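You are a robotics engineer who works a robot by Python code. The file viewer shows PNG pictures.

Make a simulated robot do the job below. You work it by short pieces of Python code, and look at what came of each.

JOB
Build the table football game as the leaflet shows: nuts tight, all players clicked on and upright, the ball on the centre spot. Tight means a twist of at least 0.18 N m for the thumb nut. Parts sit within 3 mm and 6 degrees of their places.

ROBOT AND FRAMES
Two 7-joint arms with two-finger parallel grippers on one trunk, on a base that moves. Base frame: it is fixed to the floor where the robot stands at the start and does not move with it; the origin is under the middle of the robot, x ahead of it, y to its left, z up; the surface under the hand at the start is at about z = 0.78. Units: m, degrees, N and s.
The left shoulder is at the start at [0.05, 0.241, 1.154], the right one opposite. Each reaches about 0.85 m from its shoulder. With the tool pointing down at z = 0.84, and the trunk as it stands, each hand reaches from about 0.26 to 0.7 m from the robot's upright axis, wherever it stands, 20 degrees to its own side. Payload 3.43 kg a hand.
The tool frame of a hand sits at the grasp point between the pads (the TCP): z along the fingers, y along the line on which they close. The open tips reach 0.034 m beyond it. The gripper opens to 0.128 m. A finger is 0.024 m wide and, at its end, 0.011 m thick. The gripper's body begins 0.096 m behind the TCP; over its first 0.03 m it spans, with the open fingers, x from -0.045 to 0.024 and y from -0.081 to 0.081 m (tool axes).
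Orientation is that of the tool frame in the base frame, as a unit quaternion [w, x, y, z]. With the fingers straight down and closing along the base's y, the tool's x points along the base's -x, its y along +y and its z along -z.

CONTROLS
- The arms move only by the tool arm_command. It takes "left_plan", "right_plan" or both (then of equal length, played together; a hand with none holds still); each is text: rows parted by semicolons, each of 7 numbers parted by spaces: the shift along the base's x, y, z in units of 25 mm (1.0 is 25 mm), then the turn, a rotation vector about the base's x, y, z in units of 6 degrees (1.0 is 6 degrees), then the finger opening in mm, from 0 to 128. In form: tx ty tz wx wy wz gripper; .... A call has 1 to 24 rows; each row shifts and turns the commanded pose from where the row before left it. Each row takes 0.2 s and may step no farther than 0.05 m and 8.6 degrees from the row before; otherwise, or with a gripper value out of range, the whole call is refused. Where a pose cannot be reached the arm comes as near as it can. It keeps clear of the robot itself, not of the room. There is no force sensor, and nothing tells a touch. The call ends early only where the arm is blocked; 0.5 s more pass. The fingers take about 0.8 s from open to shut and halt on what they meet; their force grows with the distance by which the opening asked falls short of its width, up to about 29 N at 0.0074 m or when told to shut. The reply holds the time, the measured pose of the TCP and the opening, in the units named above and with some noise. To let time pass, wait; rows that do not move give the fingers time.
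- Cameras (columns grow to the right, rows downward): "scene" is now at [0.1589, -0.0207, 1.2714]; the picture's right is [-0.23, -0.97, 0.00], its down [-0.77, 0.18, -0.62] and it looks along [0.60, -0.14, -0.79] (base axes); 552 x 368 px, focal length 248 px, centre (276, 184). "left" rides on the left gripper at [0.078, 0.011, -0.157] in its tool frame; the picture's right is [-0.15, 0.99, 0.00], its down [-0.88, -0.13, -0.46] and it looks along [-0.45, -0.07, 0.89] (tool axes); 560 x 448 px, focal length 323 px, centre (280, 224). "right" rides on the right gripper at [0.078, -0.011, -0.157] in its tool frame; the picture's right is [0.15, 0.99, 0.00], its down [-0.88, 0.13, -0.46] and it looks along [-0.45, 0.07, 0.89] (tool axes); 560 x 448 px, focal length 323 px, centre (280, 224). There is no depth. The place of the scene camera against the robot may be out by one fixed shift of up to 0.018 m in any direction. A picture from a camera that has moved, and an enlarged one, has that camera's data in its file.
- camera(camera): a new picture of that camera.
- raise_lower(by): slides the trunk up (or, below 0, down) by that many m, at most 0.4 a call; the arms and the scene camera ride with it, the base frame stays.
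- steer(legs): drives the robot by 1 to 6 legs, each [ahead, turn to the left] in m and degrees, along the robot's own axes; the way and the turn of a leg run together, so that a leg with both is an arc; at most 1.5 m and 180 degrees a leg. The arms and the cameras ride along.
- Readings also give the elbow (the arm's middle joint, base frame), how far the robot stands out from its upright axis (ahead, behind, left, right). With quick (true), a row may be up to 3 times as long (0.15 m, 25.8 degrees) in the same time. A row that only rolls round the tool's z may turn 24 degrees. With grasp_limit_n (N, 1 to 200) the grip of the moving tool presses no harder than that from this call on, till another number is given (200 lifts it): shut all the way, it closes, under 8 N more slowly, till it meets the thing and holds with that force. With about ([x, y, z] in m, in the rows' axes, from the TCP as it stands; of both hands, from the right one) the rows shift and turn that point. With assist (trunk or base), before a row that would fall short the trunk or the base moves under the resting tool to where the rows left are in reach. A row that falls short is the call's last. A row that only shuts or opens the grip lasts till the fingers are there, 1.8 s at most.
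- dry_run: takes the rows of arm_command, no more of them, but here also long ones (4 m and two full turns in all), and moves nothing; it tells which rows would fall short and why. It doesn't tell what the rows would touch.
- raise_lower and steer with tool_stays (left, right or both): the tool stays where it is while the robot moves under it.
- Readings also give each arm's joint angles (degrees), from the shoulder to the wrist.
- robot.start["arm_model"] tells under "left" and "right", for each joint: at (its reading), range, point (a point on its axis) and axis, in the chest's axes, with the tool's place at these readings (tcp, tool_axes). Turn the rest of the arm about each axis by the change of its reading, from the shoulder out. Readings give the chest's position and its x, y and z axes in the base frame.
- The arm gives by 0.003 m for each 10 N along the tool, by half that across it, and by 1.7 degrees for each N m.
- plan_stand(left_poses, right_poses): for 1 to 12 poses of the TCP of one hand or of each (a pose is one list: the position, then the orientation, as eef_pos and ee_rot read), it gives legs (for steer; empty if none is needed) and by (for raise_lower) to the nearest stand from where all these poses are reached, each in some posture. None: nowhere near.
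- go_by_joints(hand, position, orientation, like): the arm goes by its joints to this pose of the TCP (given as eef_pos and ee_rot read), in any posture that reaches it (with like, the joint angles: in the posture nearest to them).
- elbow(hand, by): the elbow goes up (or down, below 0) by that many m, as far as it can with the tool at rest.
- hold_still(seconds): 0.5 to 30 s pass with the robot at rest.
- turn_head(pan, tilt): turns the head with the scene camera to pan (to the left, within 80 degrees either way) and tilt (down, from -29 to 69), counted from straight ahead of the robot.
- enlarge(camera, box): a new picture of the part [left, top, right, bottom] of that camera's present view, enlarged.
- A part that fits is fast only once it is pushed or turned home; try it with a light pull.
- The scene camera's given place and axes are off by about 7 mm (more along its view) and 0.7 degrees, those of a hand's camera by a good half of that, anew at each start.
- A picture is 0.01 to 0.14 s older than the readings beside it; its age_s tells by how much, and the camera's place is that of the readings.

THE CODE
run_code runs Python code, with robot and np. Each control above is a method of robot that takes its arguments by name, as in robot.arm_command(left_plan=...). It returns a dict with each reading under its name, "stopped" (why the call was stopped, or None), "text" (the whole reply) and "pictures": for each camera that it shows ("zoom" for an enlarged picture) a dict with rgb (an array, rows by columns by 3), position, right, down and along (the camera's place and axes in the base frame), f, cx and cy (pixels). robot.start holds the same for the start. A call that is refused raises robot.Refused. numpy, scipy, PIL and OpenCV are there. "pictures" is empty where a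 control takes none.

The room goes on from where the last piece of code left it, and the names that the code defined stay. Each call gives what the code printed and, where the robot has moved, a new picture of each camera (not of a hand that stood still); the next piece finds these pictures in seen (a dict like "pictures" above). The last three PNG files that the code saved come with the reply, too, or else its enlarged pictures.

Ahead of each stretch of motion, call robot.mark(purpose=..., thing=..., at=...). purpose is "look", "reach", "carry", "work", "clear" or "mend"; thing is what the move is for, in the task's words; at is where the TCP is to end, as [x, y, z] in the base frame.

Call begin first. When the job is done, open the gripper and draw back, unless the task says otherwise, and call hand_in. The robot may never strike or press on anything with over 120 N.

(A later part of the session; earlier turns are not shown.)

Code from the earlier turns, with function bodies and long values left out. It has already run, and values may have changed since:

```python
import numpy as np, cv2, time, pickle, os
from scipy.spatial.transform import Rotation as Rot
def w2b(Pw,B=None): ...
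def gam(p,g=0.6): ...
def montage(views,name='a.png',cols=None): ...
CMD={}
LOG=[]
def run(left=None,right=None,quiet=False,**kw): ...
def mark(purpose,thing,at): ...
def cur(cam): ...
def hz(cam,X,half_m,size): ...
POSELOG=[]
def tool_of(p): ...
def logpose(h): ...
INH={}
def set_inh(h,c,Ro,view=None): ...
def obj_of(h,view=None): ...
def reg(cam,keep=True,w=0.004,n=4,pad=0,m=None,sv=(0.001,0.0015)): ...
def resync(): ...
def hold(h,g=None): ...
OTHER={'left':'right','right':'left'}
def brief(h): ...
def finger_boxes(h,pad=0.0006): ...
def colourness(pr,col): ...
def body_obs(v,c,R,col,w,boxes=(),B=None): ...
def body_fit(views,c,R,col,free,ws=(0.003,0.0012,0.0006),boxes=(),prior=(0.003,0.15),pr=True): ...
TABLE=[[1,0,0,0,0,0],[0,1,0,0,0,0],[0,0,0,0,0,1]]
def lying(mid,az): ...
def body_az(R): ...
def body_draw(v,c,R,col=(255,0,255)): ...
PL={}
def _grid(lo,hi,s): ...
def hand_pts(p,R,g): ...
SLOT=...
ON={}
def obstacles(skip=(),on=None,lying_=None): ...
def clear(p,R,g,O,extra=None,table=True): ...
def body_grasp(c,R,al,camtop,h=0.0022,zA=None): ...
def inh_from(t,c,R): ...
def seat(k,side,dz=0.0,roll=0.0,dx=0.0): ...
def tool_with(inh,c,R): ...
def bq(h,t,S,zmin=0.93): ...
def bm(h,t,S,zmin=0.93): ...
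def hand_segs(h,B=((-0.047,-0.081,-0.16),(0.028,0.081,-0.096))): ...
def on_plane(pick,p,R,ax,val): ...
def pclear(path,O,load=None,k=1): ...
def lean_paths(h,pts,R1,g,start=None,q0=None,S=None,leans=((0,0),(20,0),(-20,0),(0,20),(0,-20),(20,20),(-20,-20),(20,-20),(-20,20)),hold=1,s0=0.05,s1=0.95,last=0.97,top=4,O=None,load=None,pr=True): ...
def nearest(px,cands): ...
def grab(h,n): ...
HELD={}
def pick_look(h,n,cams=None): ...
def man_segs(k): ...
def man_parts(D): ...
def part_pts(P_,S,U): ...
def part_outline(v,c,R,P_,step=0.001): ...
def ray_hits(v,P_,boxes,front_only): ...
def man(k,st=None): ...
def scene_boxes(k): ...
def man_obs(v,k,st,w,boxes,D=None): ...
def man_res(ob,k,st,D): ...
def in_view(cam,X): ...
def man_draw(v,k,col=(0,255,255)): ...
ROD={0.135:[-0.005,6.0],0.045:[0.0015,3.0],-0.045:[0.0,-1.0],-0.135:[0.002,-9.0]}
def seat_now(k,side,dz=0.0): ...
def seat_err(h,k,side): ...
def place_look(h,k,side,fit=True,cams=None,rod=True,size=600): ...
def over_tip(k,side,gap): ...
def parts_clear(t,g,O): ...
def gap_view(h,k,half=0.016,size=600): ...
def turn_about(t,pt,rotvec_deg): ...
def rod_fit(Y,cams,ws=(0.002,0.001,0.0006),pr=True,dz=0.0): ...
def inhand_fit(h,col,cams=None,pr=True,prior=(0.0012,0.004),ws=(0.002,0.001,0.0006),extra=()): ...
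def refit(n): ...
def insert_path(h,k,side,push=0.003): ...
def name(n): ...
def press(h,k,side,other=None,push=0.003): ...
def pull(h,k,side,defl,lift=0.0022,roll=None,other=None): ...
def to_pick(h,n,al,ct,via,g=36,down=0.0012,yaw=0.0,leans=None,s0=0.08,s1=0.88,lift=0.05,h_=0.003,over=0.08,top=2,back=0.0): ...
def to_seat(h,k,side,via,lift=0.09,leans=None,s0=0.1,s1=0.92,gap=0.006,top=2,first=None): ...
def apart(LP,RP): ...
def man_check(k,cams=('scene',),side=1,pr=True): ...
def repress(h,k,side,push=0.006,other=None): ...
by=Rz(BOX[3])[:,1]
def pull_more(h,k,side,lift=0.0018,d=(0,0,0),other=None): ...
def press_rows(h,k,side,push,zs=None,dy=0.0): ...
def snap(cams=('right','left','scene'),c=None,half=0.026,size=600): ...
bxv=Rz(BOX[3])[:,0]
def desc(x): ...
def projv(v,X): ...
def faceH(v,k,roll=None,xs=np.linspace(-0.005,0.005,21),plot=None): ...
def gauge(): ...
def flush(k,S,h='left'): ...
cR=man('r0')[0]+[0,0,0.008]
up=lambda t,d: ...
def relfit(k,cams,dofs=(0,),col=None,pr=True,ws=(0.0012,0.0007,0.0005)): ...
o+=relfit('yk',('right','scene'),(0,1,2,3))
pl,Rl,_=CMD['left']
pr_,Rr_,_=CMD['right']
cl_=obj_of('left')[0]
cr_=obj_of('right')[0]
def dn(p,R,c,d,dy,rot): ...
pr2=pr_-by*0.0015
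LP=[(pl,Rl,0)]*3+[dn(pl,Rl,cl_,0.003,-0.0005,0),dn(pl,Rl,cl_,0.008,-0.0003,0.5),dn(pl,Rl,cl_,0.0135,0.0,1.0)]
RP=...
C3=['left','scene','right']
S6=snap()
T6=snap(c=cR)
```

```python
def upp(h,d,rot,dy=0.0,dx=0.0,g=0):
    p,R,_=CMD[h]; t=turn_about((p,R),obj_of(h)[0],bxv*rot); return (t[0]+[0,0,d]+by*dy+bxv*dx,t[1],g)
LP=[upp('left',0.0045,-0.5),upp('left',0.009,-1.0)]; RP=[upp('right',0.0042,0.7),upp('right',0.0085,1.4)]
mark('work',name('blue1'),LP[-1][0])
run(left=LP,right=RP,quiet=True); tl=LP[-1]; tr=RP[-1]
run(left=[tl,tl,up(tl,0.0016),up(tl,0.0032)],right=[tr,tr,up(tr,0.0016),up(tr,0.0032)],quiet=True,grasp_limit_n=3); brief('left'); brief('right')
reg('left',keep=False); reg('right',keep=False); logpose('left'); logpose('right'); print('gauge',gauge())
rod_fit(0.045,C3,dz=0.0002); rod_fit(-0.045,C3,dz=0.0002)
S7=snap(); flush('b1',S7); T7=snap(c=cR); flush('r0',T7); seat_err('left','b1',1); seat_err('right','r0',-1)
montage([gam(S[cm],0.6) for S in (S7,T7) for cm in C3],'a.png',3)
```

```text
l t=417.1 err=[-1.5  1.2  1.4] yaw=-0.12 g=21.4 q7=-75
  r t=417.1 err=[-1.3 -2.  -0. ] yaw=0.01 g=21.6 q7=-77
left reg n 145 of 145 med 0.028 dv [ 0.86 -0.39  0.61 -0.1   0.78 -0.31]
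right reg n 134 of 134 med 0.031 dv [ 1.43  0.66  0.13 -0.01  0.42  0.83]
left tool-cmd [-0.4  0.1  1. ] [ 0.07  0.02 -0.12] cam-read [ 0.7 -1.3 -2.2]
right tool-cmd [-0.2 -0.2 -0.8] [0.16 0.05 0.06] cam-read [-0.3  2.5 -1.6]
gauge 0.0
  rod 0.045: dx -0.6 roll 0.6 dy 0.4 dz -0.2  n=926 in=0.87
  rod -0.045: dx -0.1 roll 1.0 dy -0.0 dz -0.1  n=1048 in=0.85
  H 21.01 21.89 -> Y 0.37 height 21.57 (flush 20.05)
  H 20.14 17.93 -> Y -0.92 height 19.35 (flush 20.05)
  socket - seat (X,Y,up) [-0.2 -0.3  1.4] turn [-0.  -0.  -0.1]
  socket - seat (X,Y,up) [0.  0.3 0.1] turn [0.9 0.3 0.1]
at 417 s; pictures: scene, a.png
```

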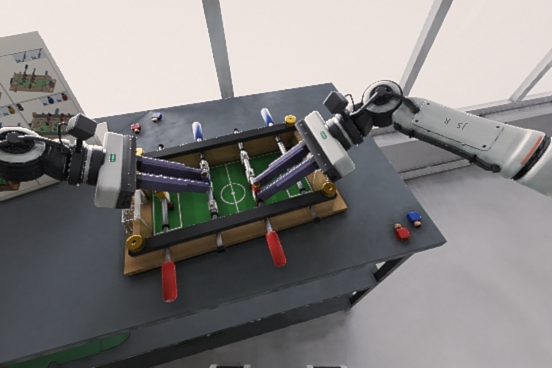

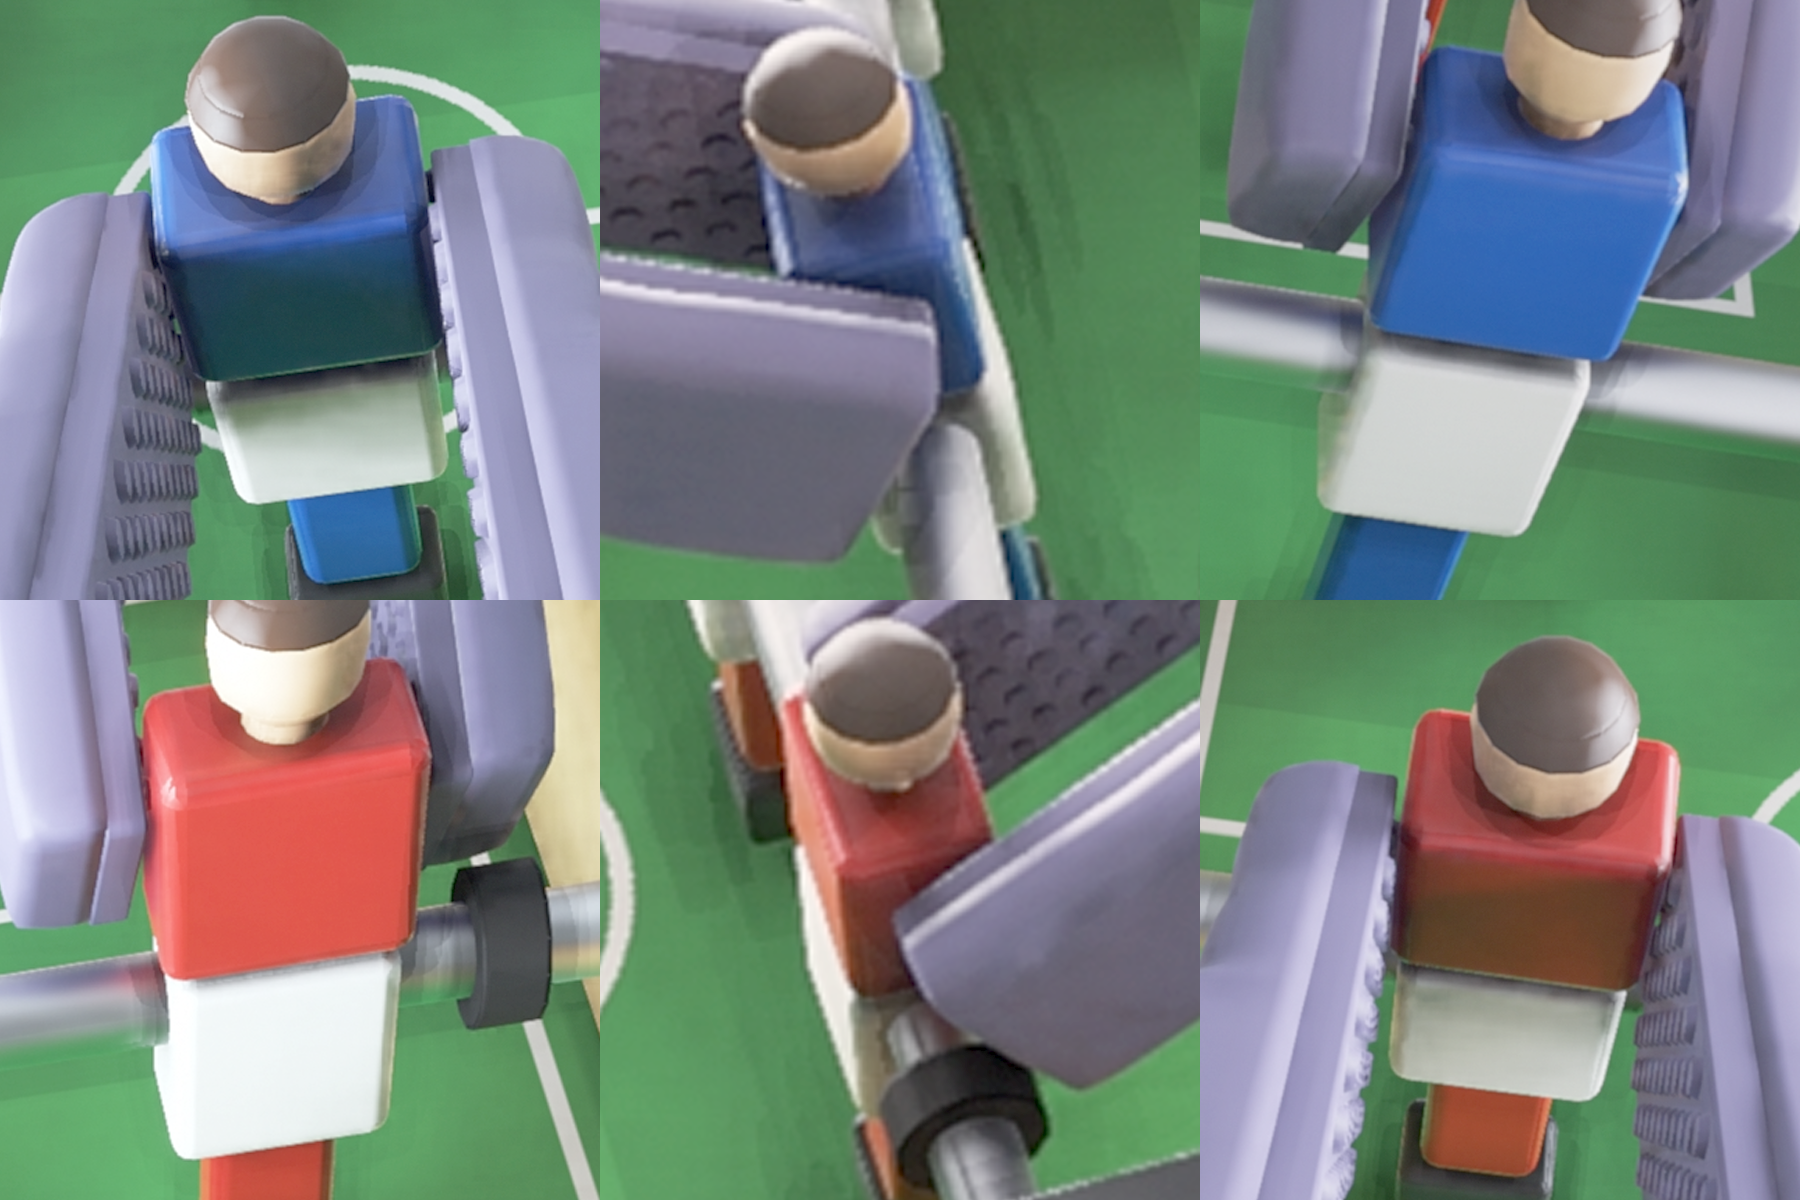

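```python
mark('work',name('red2'),CMD['right'][0]+[0,0,0.002])
run(right=[upp('right',0.002,0)],quiet=True); brief('right')
reg('left',keep=False); reg('right',keep=False); logpose('right'); print('gauge',gauge())
rod_fit(-0.045,C3,dz=0.0002)
T8=snap(c=cR); flush('r0',T8); seat_err('right','r0',-1)
montage([gam(S[cm],0.6) for S in (T7,T8) for cm in C3],'a.png',3)
```

```text
r t=417.6 err=[-0.9 -0.4 -1.3] yaw=0.05 g=21.6 q7=-77
left reg n 146 of 146 med 0.025 dv [ 0.85 -0.3   0.64 -0.48  0.01 -1.52]
right reg n 135 of 135 med 0.03 dv [ 1.01  0.35 -0.46 -0.63 -0.44  0.16]
right tool-cmd [-0.3 -0.3 -1.8] [-0.06  0.11  0.05] cam-read [-0.6  0.2  0.5]
gauge -0.3
  rod -0.045: dx -0.1 roll 0.7 dy -0.3 dz 0.7  n=1062 in=0.85
  H 20.15 17.75 -> Y -1.00 height 19.29 (flush 20.05)
  socket - seat (X,Y,up) [0.1 0.3 0.2] turn [0.9 0.4 0.1]
at 418 s; pictures: scene, a.png
```

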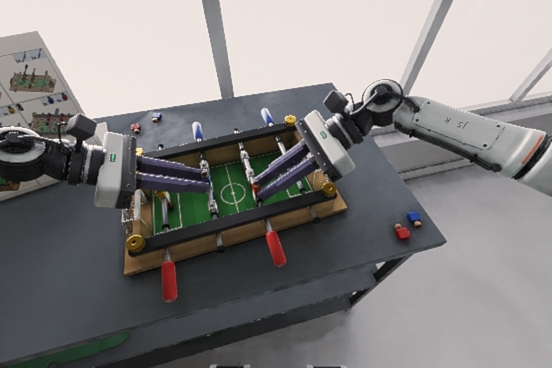

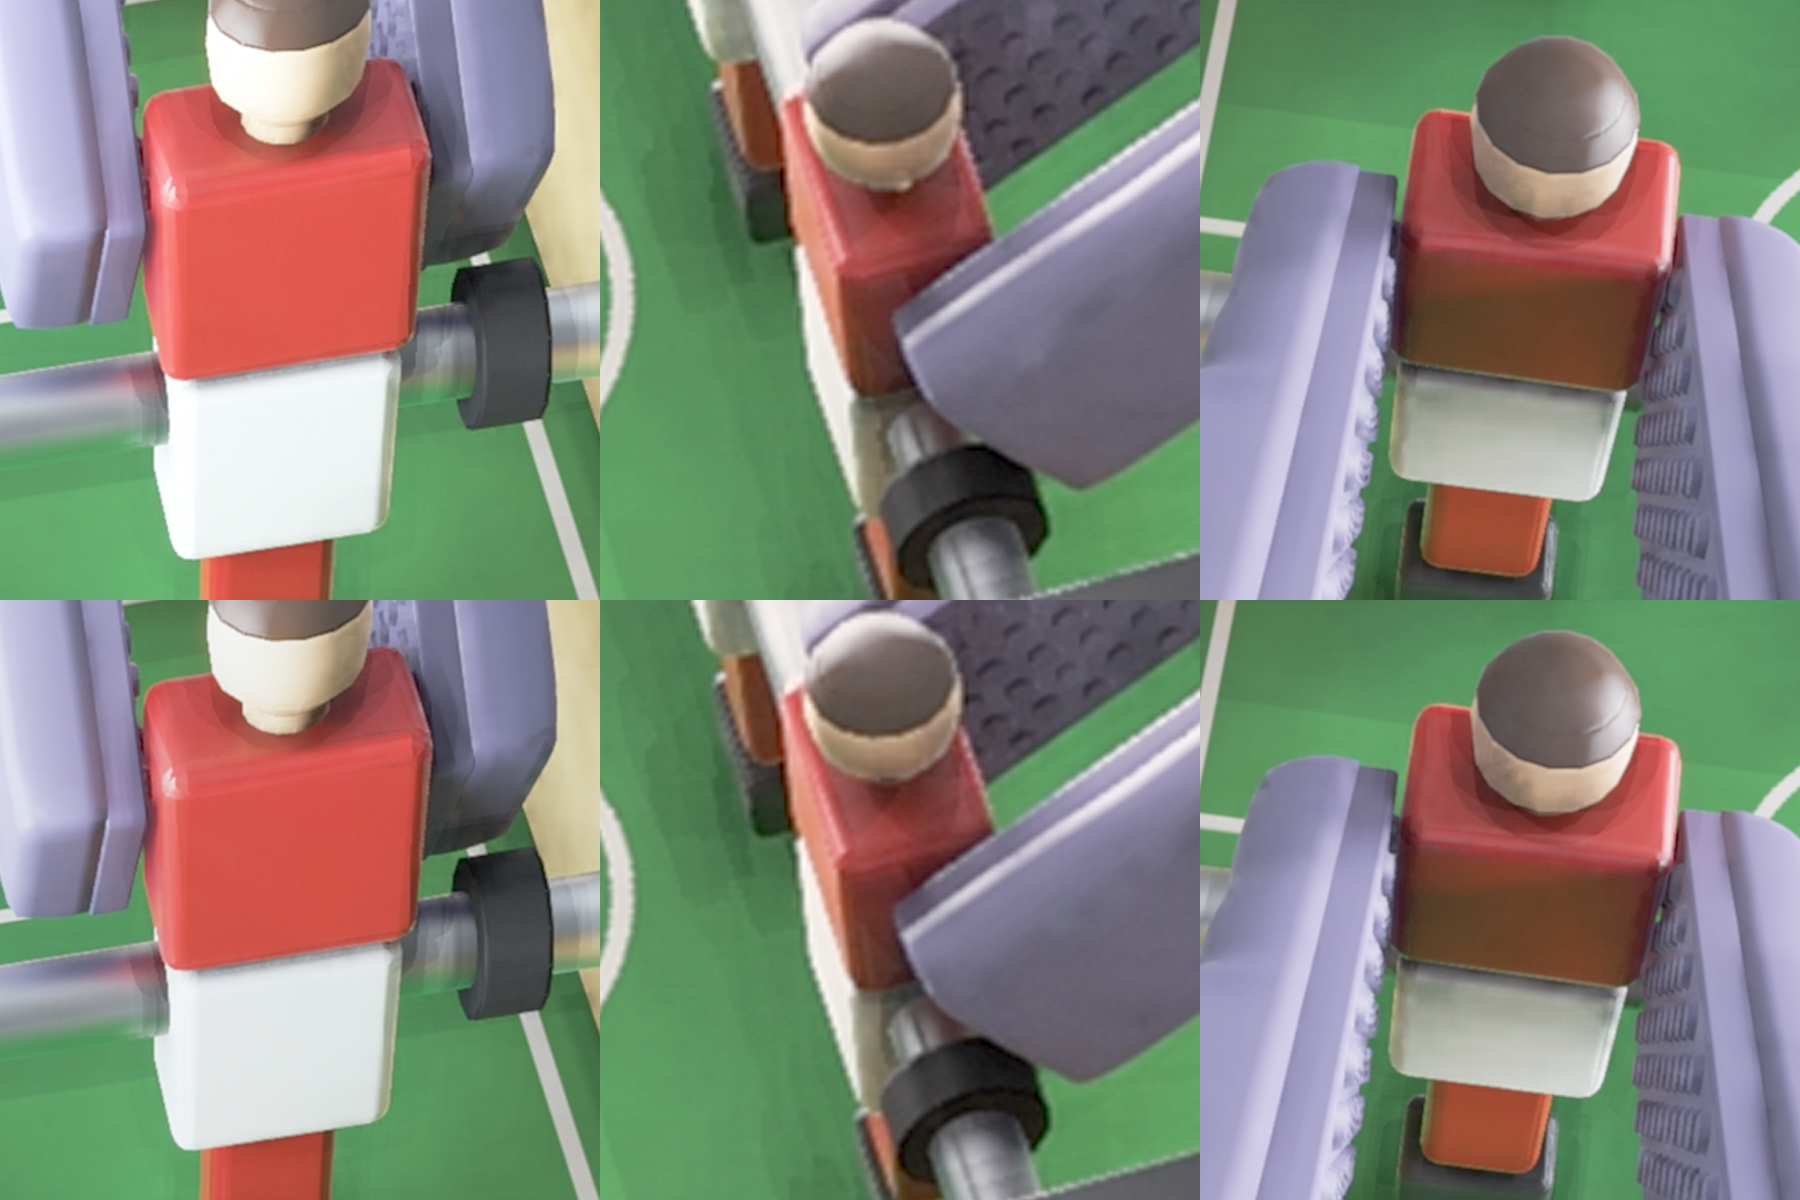

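```python
ON['r0']='red2'; ROD[-0.045]=[-0.0001,0.7,0,0]
refit('red3'); refit('blue3')
for via in ([np.array([0,0,0.11])],):
    rel,RP,tR=to_pick('right','red3',35,False,via,down=0.002)
print(len(rel+RP))
```

```text
fit n=[111] in=0.85 d=[ 0.   0.1 -0.6] +-[0.1 0.1 0.7]
  fit n=[120] in=0.76 d=[ 0.2  0.1 -0. ] +-[0.1 0.1 0.8]
  r lean(-20, 0) n=22 roll=115 m=15 ez=1.04 jump=9 [90, 35, -113, 80, -68, 98, 29] (13, 'finger', 'r0h', 1)
  r lean(0, 0) n=21 roll=115 m=13 ez=1.04 jump=8 [89, 35, -111, 80, -69, 99, 30] (12, 'finger', 'r0h', 1)
  ends (7, 'finger', 'r0', 0) (13, 'finger', 'r0h', 1) (16, 'finger', 'red3', 21) (7, 'finger', 'blue3h', 23) mid (21, 'finger', 'nut-1-1', 8)
sim right n=24 end=[87, 33, -114, 77, -69, 96, 28] margin=15@18 err=0.3 jump=9 elbz=1.04
26
at 418 s; pictures: 2565_zoom.png, 2566_zoom.png
```

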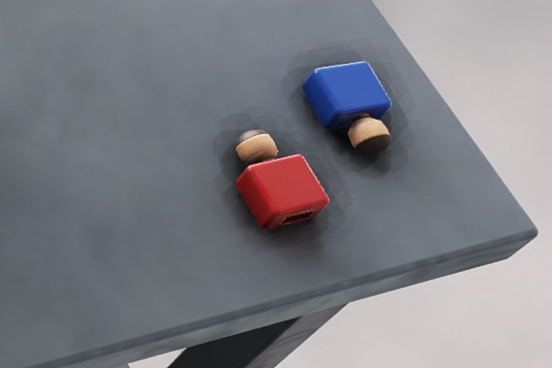

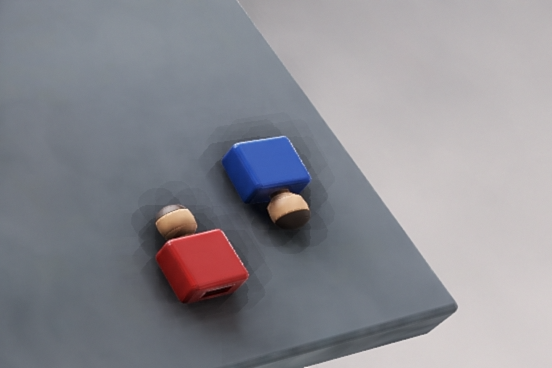

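```python
rel,RP,tR=to_pick('right','red3',35,False,[np.array([0,0,0.11])],down=0.0015,leans=((0,0),(-20,0)))
rel=[rel[0],(rel[1][0],rel[1][1],30)]; RP=[(a,b,30 if i<2 else g_) for i,(a,b,g_) in enumerate(RP)]
mark('clear',name('red2'),RP[1][0]); run(right=rel,quiet=True); HELD['right']=None
LP=[upp('left',0.0,0),upp('left',0.004,0),upp('left',0.009,0),upp('left',0.0135,0)]
mark('reach',name('red3'),RP[-1][0]); run(left=LP,right=RP,quiet=True,grasp_limit_n=200); brief('left'); brief('right')
pick_look('right','red3')
import shutil; shutil.copy('a.png','b.png')
e=place_look('left','b1',1); logpose('left')
```

```text
r lean(-20, 0) n=22 roll=115 m=15 ez=1.04 jump=9 [90, 35, -113, 80, -68, 98, 29] (13, 'finger', 'r0h', 1)
  r lean(0, 0) n=21 roll=115 m=13 ez=1.04 jump=8 [89, 35, -111, 80, -69, 99, 30] (12, 'finger', 'r0h', 1)
  ends (7, 'finger', 'r0', 0) (13, 'finger', 'r0h', 1) (16, 'finger', 'red3', 21) (7, 'finger', 'blue3h', 23) mid (21, 'finger', 'nut-1-1', 8)
sim right n=24 end=[87, 33, -114, 77, -69, 96, 28] margin=15@18 err=0.2 jump=9 elbz=1.04
  l t=423.6 err=[-0.3 -0.   1. ] yaw=0.02 g=21.3 q7=-74
  r t=423.6 err=[-1.5  1.  -1.1] yaw=0.00 g=35.8 q7=28
right tool-cmd [-1.6  2.2 -0.5] [ 0.16 -0.08  0.03] cam-read [0.1 2.7 0.7]
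  fit n=[125] in=0.84 d=[-1.6  1.6  1. ] +-[0.2 0.1 0.6]
  fit n=[67] in=0.76 d=[-0.4  0.1  1.2] +-[0.1 0.2 1. ]
corner A in body (x,y,z) [ 1.8 -4.9 11.1] over table 2.4 g 35.8
left reg n 174 of 174 med 0.038 dv [ 0.14 -0.11  0.45 -1.06 -0.12 -0.97]
  fit n=[74, 62] in=0.94 d=[ 0.1 -0.3 -0.1] +-[0.1 0.2 0.4]
  inh [-2.3  0.  38.5]
  rod 0.045: dx -0.6 roll 0.9 dy 0.4 dz -0.4  n=506 in=0.85
  socket - seat (X,Y,up) [ 0.4  0.4 15.2] turn [-0.2 -0.  -0.1]
left tool-cmd [0.2 0.1 0.8] [ 0.03  0.02 -0.1 ] cam-read [ 1.   0.8 -1.6]
at 424 s; pictures: scene, right, left, b.png, a.png
```

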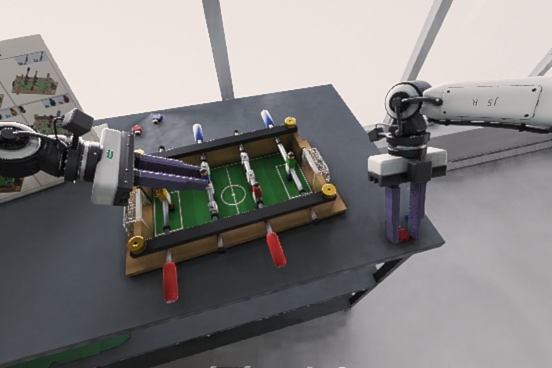

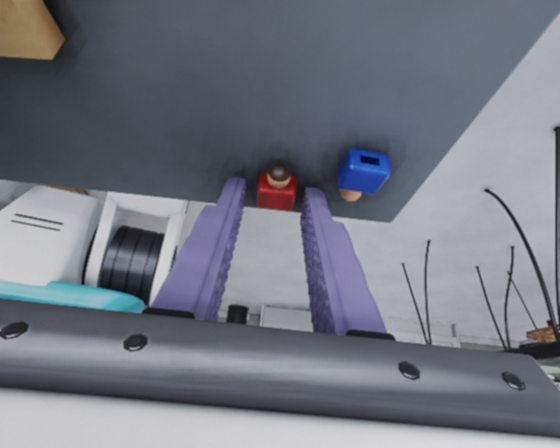

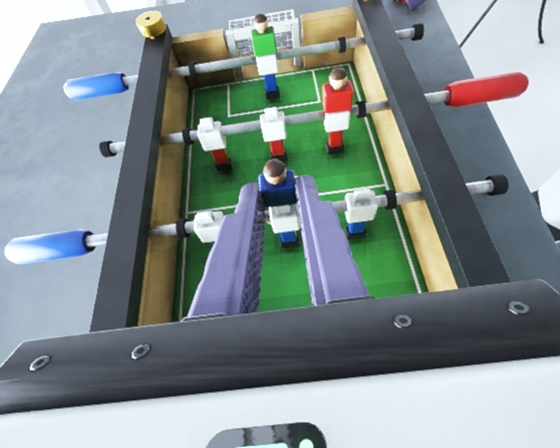

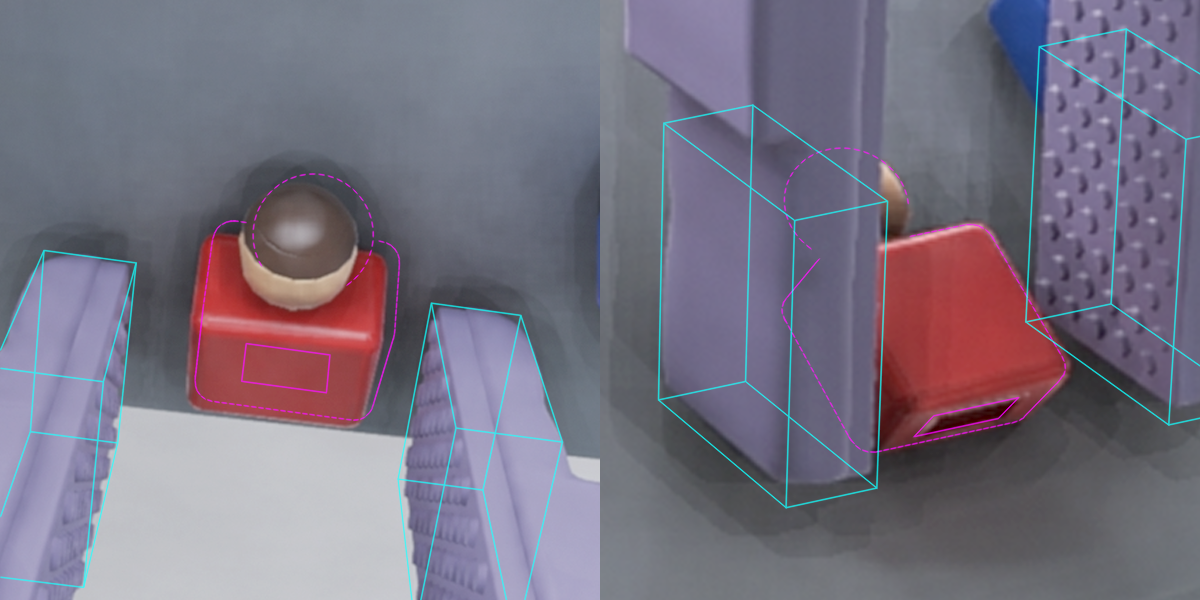

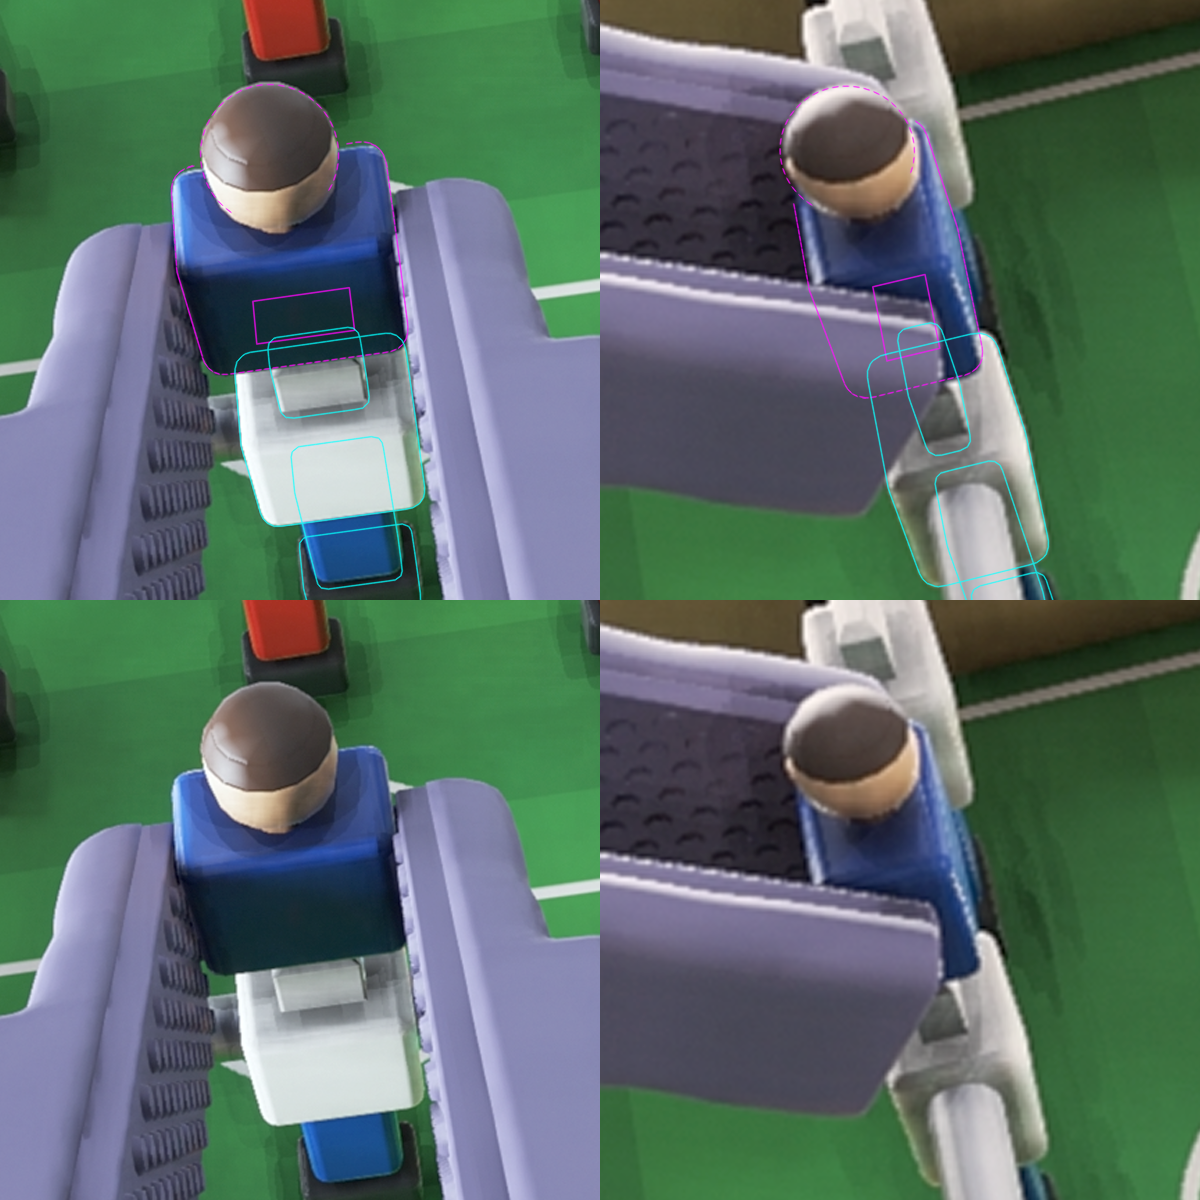

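```python
c_,R_=PL['blue3']; a=hz('right',c_+R_[:,2]*0.004,0.02,800)
b=hz('left',man('b0')[0]+[0,0,0.008],0.016,800); c2=hz('left',man('r1')[0]+[0,0,0.008],0.016,800); d=hz('left',man('r0')[0]+[0,0,0.02],0.026,800)
montage([gam(v,0.7) for v in (a,b,c2,d)],'a.png',2)
```

```text
at 424 s; pictures: a.png
```

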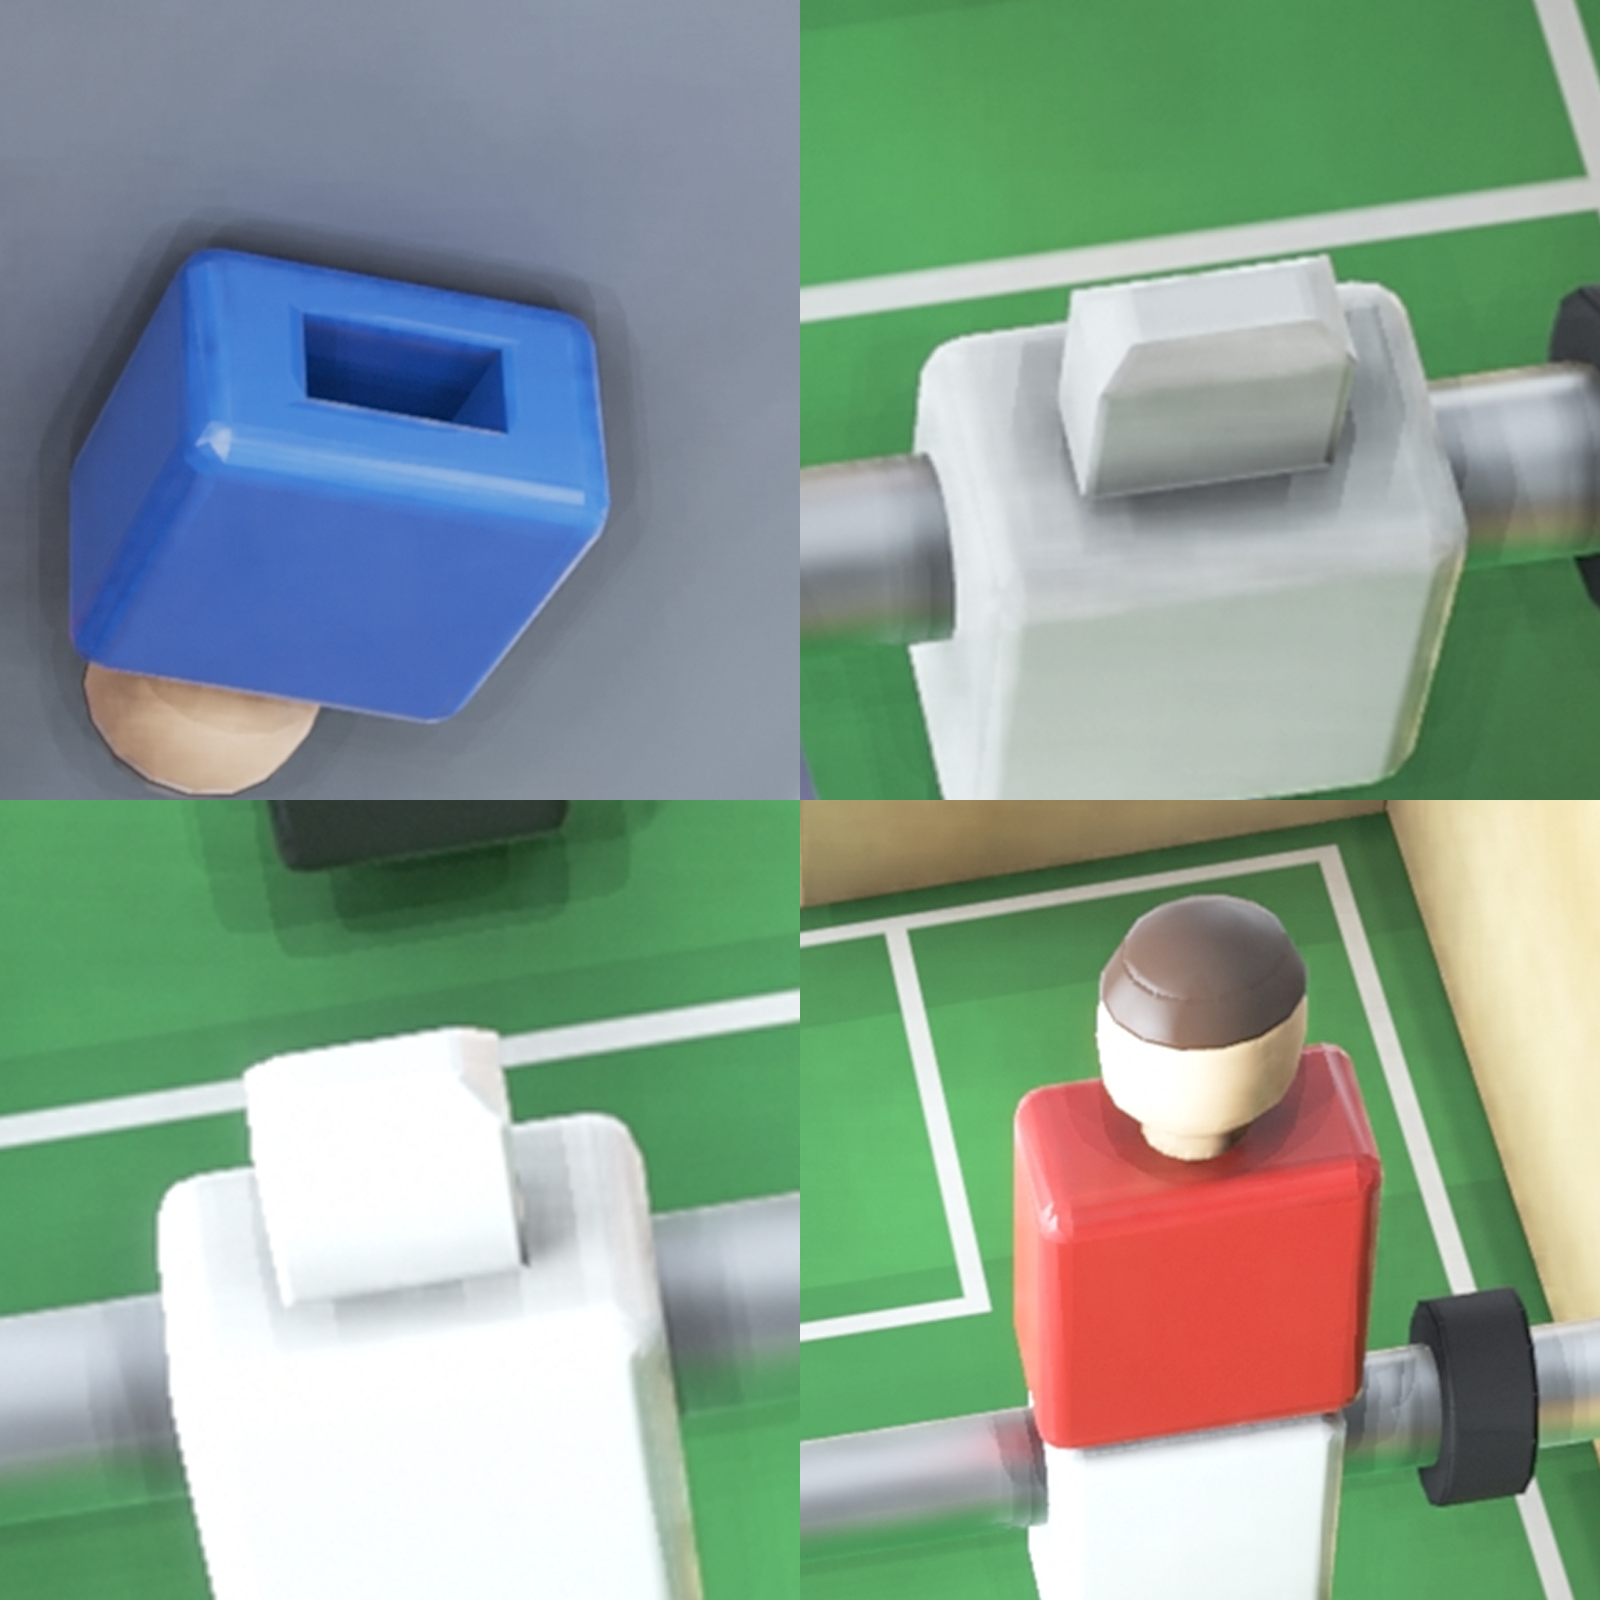

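```python
e=press('left','b1',1,other=hold('right',0),push=0.005); print('gauge',gauge()); brief('right')
c_,R_=PL['red3']; v=hz('right',c_+R_[:,2]*0.015,0.035,600); c2,R2=body_fit([v],c_,R_,'r',TABLE,boxes=finger_boxes('right')); PL['red3']=(c2,R2); grab('right','red3'); print(np.round(INH['right'][0]*1000,1))
S9=snap(('left','scene')); print(faceH(S9['left'],'b1'))
```

```text
step [-0.4  0.1 -5. ] 0.6
  l t=425.2 err=[ 0.3 -0.4  5.2] yaw=-0.17 g=21.3 q7=-78
left reg n 163 of 163 med 0.031 dv [ 0.56 -0.19  0.85  0.18 -0.19 -0.8 ]
  fit n=[70, 61] in=0.94 d=[-0.1  0.5  0. ] +-[0.1 0.2 0.4]
  inh [-2.4  0.  38.9]
  rod 0.045: dx -0.8 roll 0.2 dy 0.2 dz -0.2  n=548 in=0.83
  socket - seat (X,Y,up) [ 0.  -0.4  0.1] turn [-1.   0.  -0.2]
left tool-cmd [0.1 0.2 6. ] [-0.71  0.15 -0.26] cam-read [-1.3  1.5 -0.1]
gauge 1.0
  r t=425.2 err=[-1.1  1.5 -0.6] yaw=0.04 g=21.6 q7=28
  fit n=[71] in=0.93 d=[-2.7  2.2  0.1] +-[0.2 0.2 1. ]
[-2.1  0.  38.4]
(np.float64(55.9), np.float64(7.45), np.float64(-12.08), np.float64(19.53))
at 425 s; pictures: scene, right, left, a.png
```

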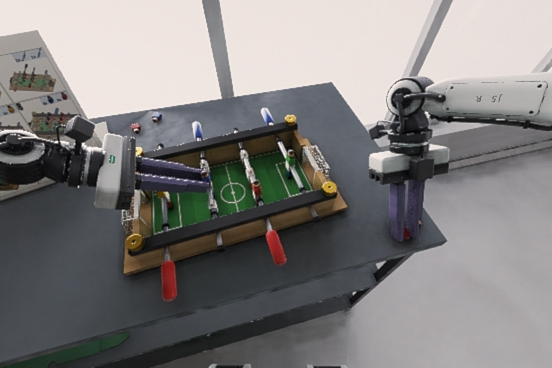

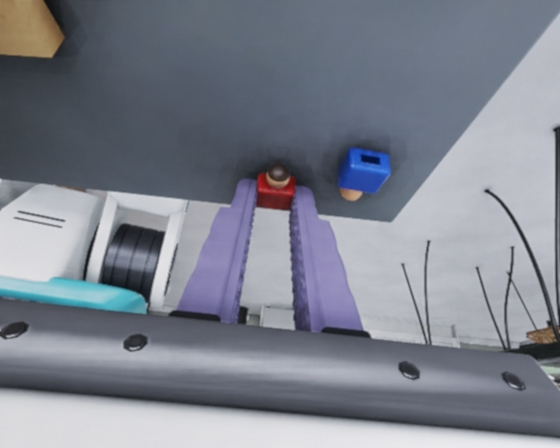

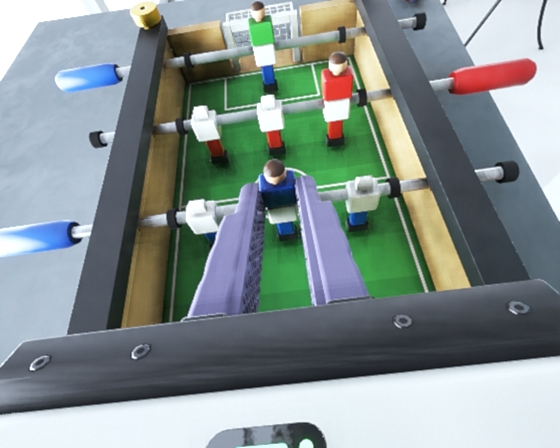

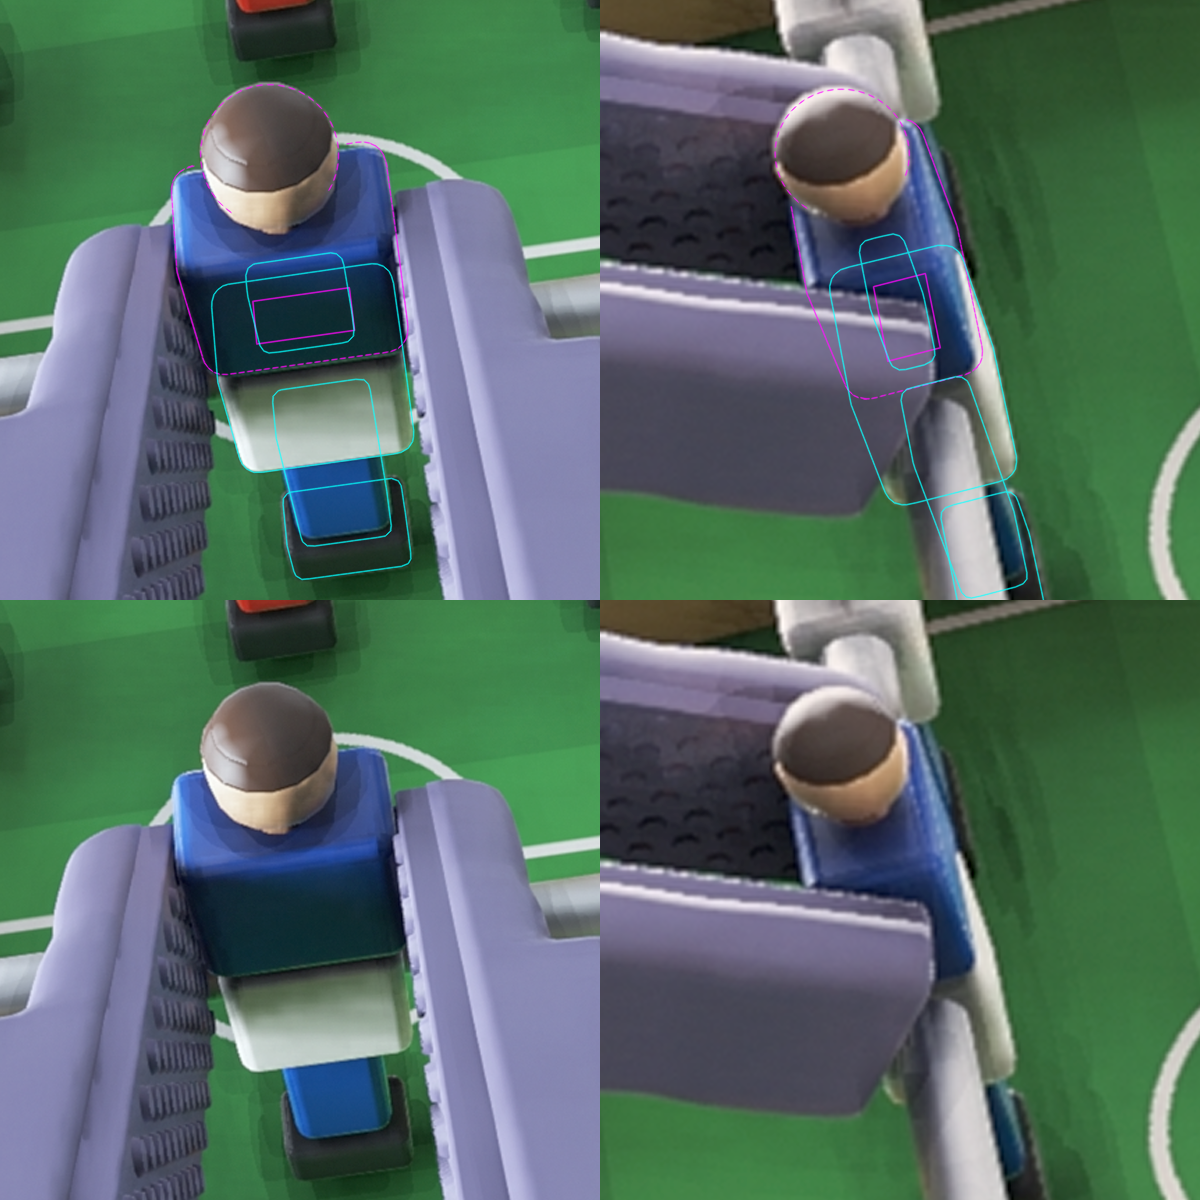

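```python
def test(h,k,side,defl,over=0.0018,rot=0.0,dx=0.0,dy=0.0,other=None,cams=None):
    Y=SLOT[k][1]; cams=cams or [h,'scene']; cc=man(k)[0]+[0,0,0.008]; A=snap(cams,cc)
    P_=[upp(h,defl*0.7,rot*0.7,dy*0.5,dx*0.3),upp(h,defl,rot,dy,dx),upp(h,defl+over,rot,dy,dx)]; kw={h:P_}
    if other: kw[OTHER[h]]=other
    mark('work',name(HELD[h]),P_[-1][0]); run(quiet=True,**kw); brief(h); ROD[Y][0]+=dx
    for cm in cams:
        if cm!='scene': reg(cm,keep=False)
    logpose(h); print('gauge',round(cur(h)['chestR'][2,0]*1000,2)); rod_fit(Y,cams,dz=0.0002); seat_err(h,k,side); B=snap(cams,cc)
    montage([gam(S[cm],0.6) for S in (A,B) for cm in cams],'a.png',len(cams))
test('left','b1',1,0.006,0.0016,rot=0.0,dx=0.0006)
```

```text
l t=425.9 err=[ 0.4 -0.1 -0.1] yaw=-0.21 g=21.3 q7=-77
left reg n 166 of 166 med 0.032 dv [ 0.73  0.19  0.29 -1.18 -0.43 -0.22]
left tool-cmd [ 0.8  0.2 -1.1] [-0.04  0.15 -0.2 ] cam-read [-0.9  0.8 -2.9]
gauge -0.1
  rod 0.045: dx 0.5 roll 0.8 dy 0.6 dz -0.1  n=525 in=0.84
  socket - seat (X,Y,up) [ 0.  -0.3  0.1] turn [-0.9  0.1 -0.1]
at 426 s; pictures: scene, a.png
```

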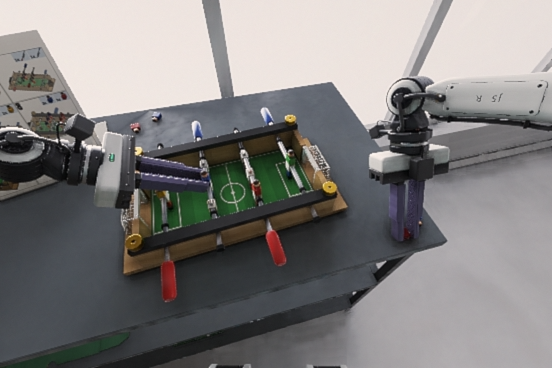

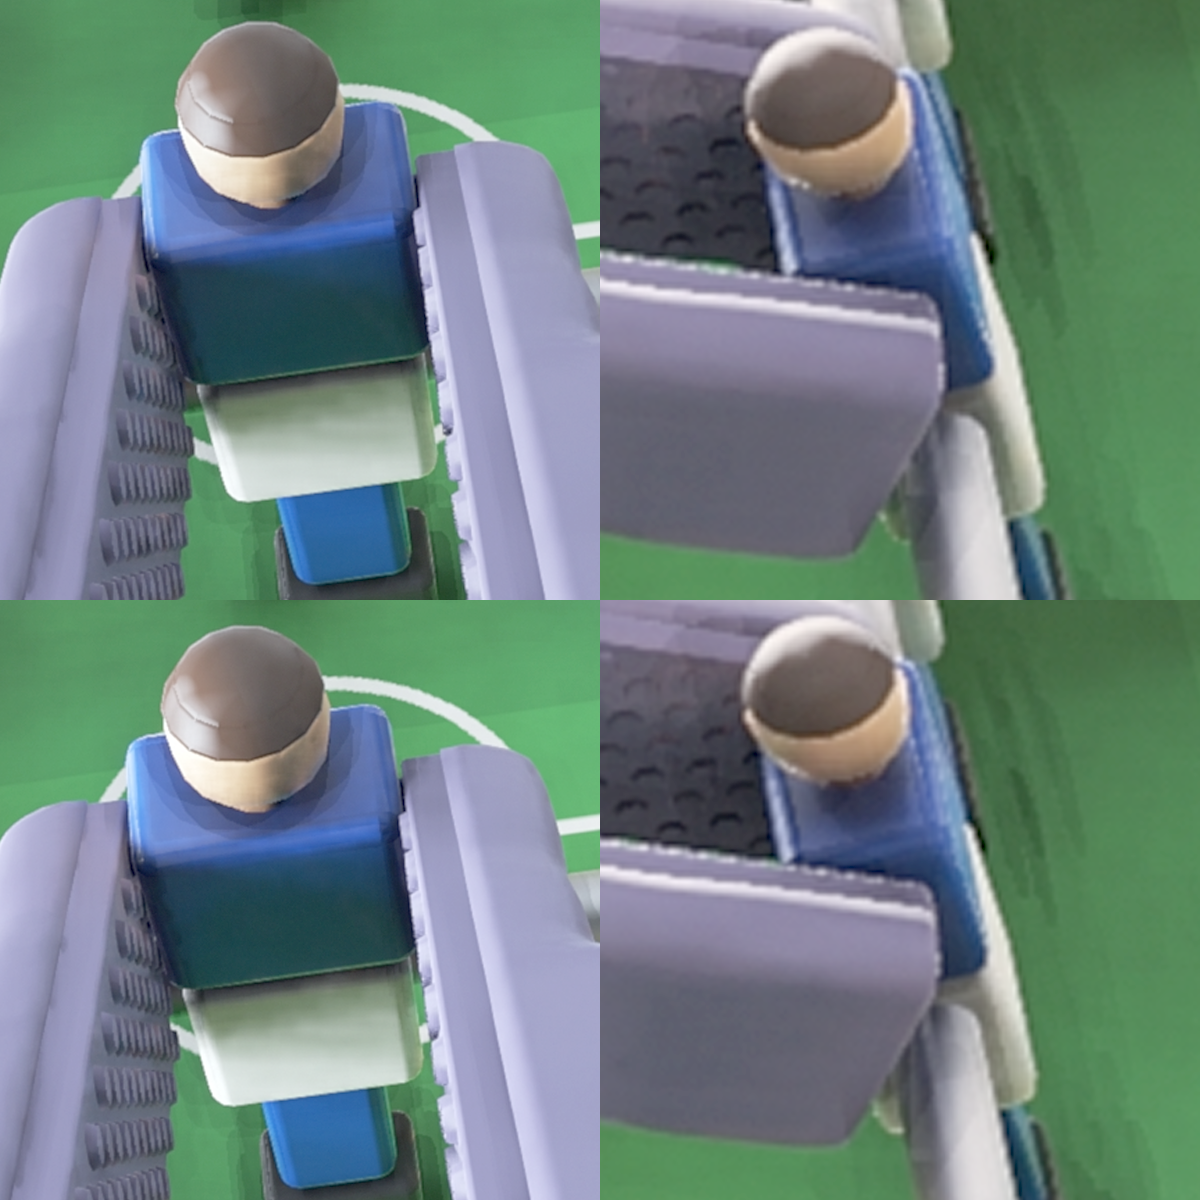

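```python
RP,tR=to_seat('right','r1',-1,[np.array([0,0,0.10])],lift=0.09)
print(len(RP),apart([CMD['left']],RP))
```

```text
r lean(-20, -20) n=22 roll=-114 m=13 ez=1.05 jump=9 [69, 21, -77, 64, -56, 69, -80] (7, 'load', 'r1t', 21)
  r lean(-20, 0) n=22 roll=-114 m=12 ez=1.05 jump=9 [68, 21, -75, 64, -58, 70, -79] (7, 'load', 'r1t', 21)
  ends (15, 'finger', 'blue3h', 0) (15, 'finger', 'r1t', 20) (7, 'load', 'r1t', 21) mid (25, 'finger', 'r0h', 19) seated {'finger': (13, 'gkh'), 'body': (34, 'gkh'), 'cam': (119, 'gkh')}
22 (83, 21)
at 426 s; pictures: none, as the robot has not moved
```

```python
mark('carry',name('red3'),RP[-1][0])
LP=[upp('left',0,0)]*(len(RP)-1)+[upp('left',0.0016,0,dy=-0.0005)]
run(left=LP,right=RP,quiet=True); brief('left'); brief('right'); del PL['red3']
reg('left',keep=False); reg('right',keep=False); logpose('left'); print('gauge',gauge())
rod_fit(0.045,C3,dz=0.0002); seat_err('left','b1',1); S10=snap(); flush('b1',S10)
montage([gam(S10[cm],0.6) for cm in C3],'b.png',3)
e=place_look('right','r1',-1); logpose('right')
```

```text
l t=430.8 err=[ 0.7  0.2 -2.3] yaw=-0.09 g=21.3 q7=-75
  r t=430.8 err=[-0.5  0.4 -0.1] yaw=0.04 g=21.6 q7=-80
left reg n 152 of 152 med 0.042 dv [ 0.39  0.09  0.76 -0.84  2.17 -1.  ]
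right reg n 155 of 155 med 0.026 dv [ 0.28 -0.25 -0.06 -0.75  0.24 -0.27]
left tool-cmd [ 1.   0.5 -1.7] [ 0.27  0.07 -0.2 ] cam-read [ 0.7  0.8 -0.7]
gauge -0.4
  rod 0.045: dx 0.7 roll 1.0 dy 0.7 dz 0.7  n=928 in=0.87
  socket - seat (X,Y,up) [-0.1 -0.4  0.1] turn [-0.8  0.1 -0.1]
  H 19.62 20.44 -> Y 0.33 height 20.11 (flush 20.05)
right reg n 154 of 154 med 0.025 dv [ 0.29 -0.25 -0.06 -0.75  0.28 -0.28]
left reg n 152 of 152 med 0.043 dv [ 0.38  0.09  0.77 -0.84  2.12 -1.  ]
  fit n=[79, 60, 101] in=0.93 d=[ 0.8 -2.   0.1] +-[0.1 0.1 0.4]
  inh [-1.3  0.  36.5]
  rod -0.045: dx 0.2 roll 0.5 dy -0.1 dz -0.1  n=900 in=0.86
  socket - seat (X,Y,up) [-1.3 -0.7 16.6] turn [-0.2 -0.1  0. ]
right tool-cmd [-1.   0.4 -0.2] [ 0.19 -0.12  0.04] cam-read [-1.2  0.4 -0. ]
at 431 s; pictures: scene, right, b.png, a.png
```

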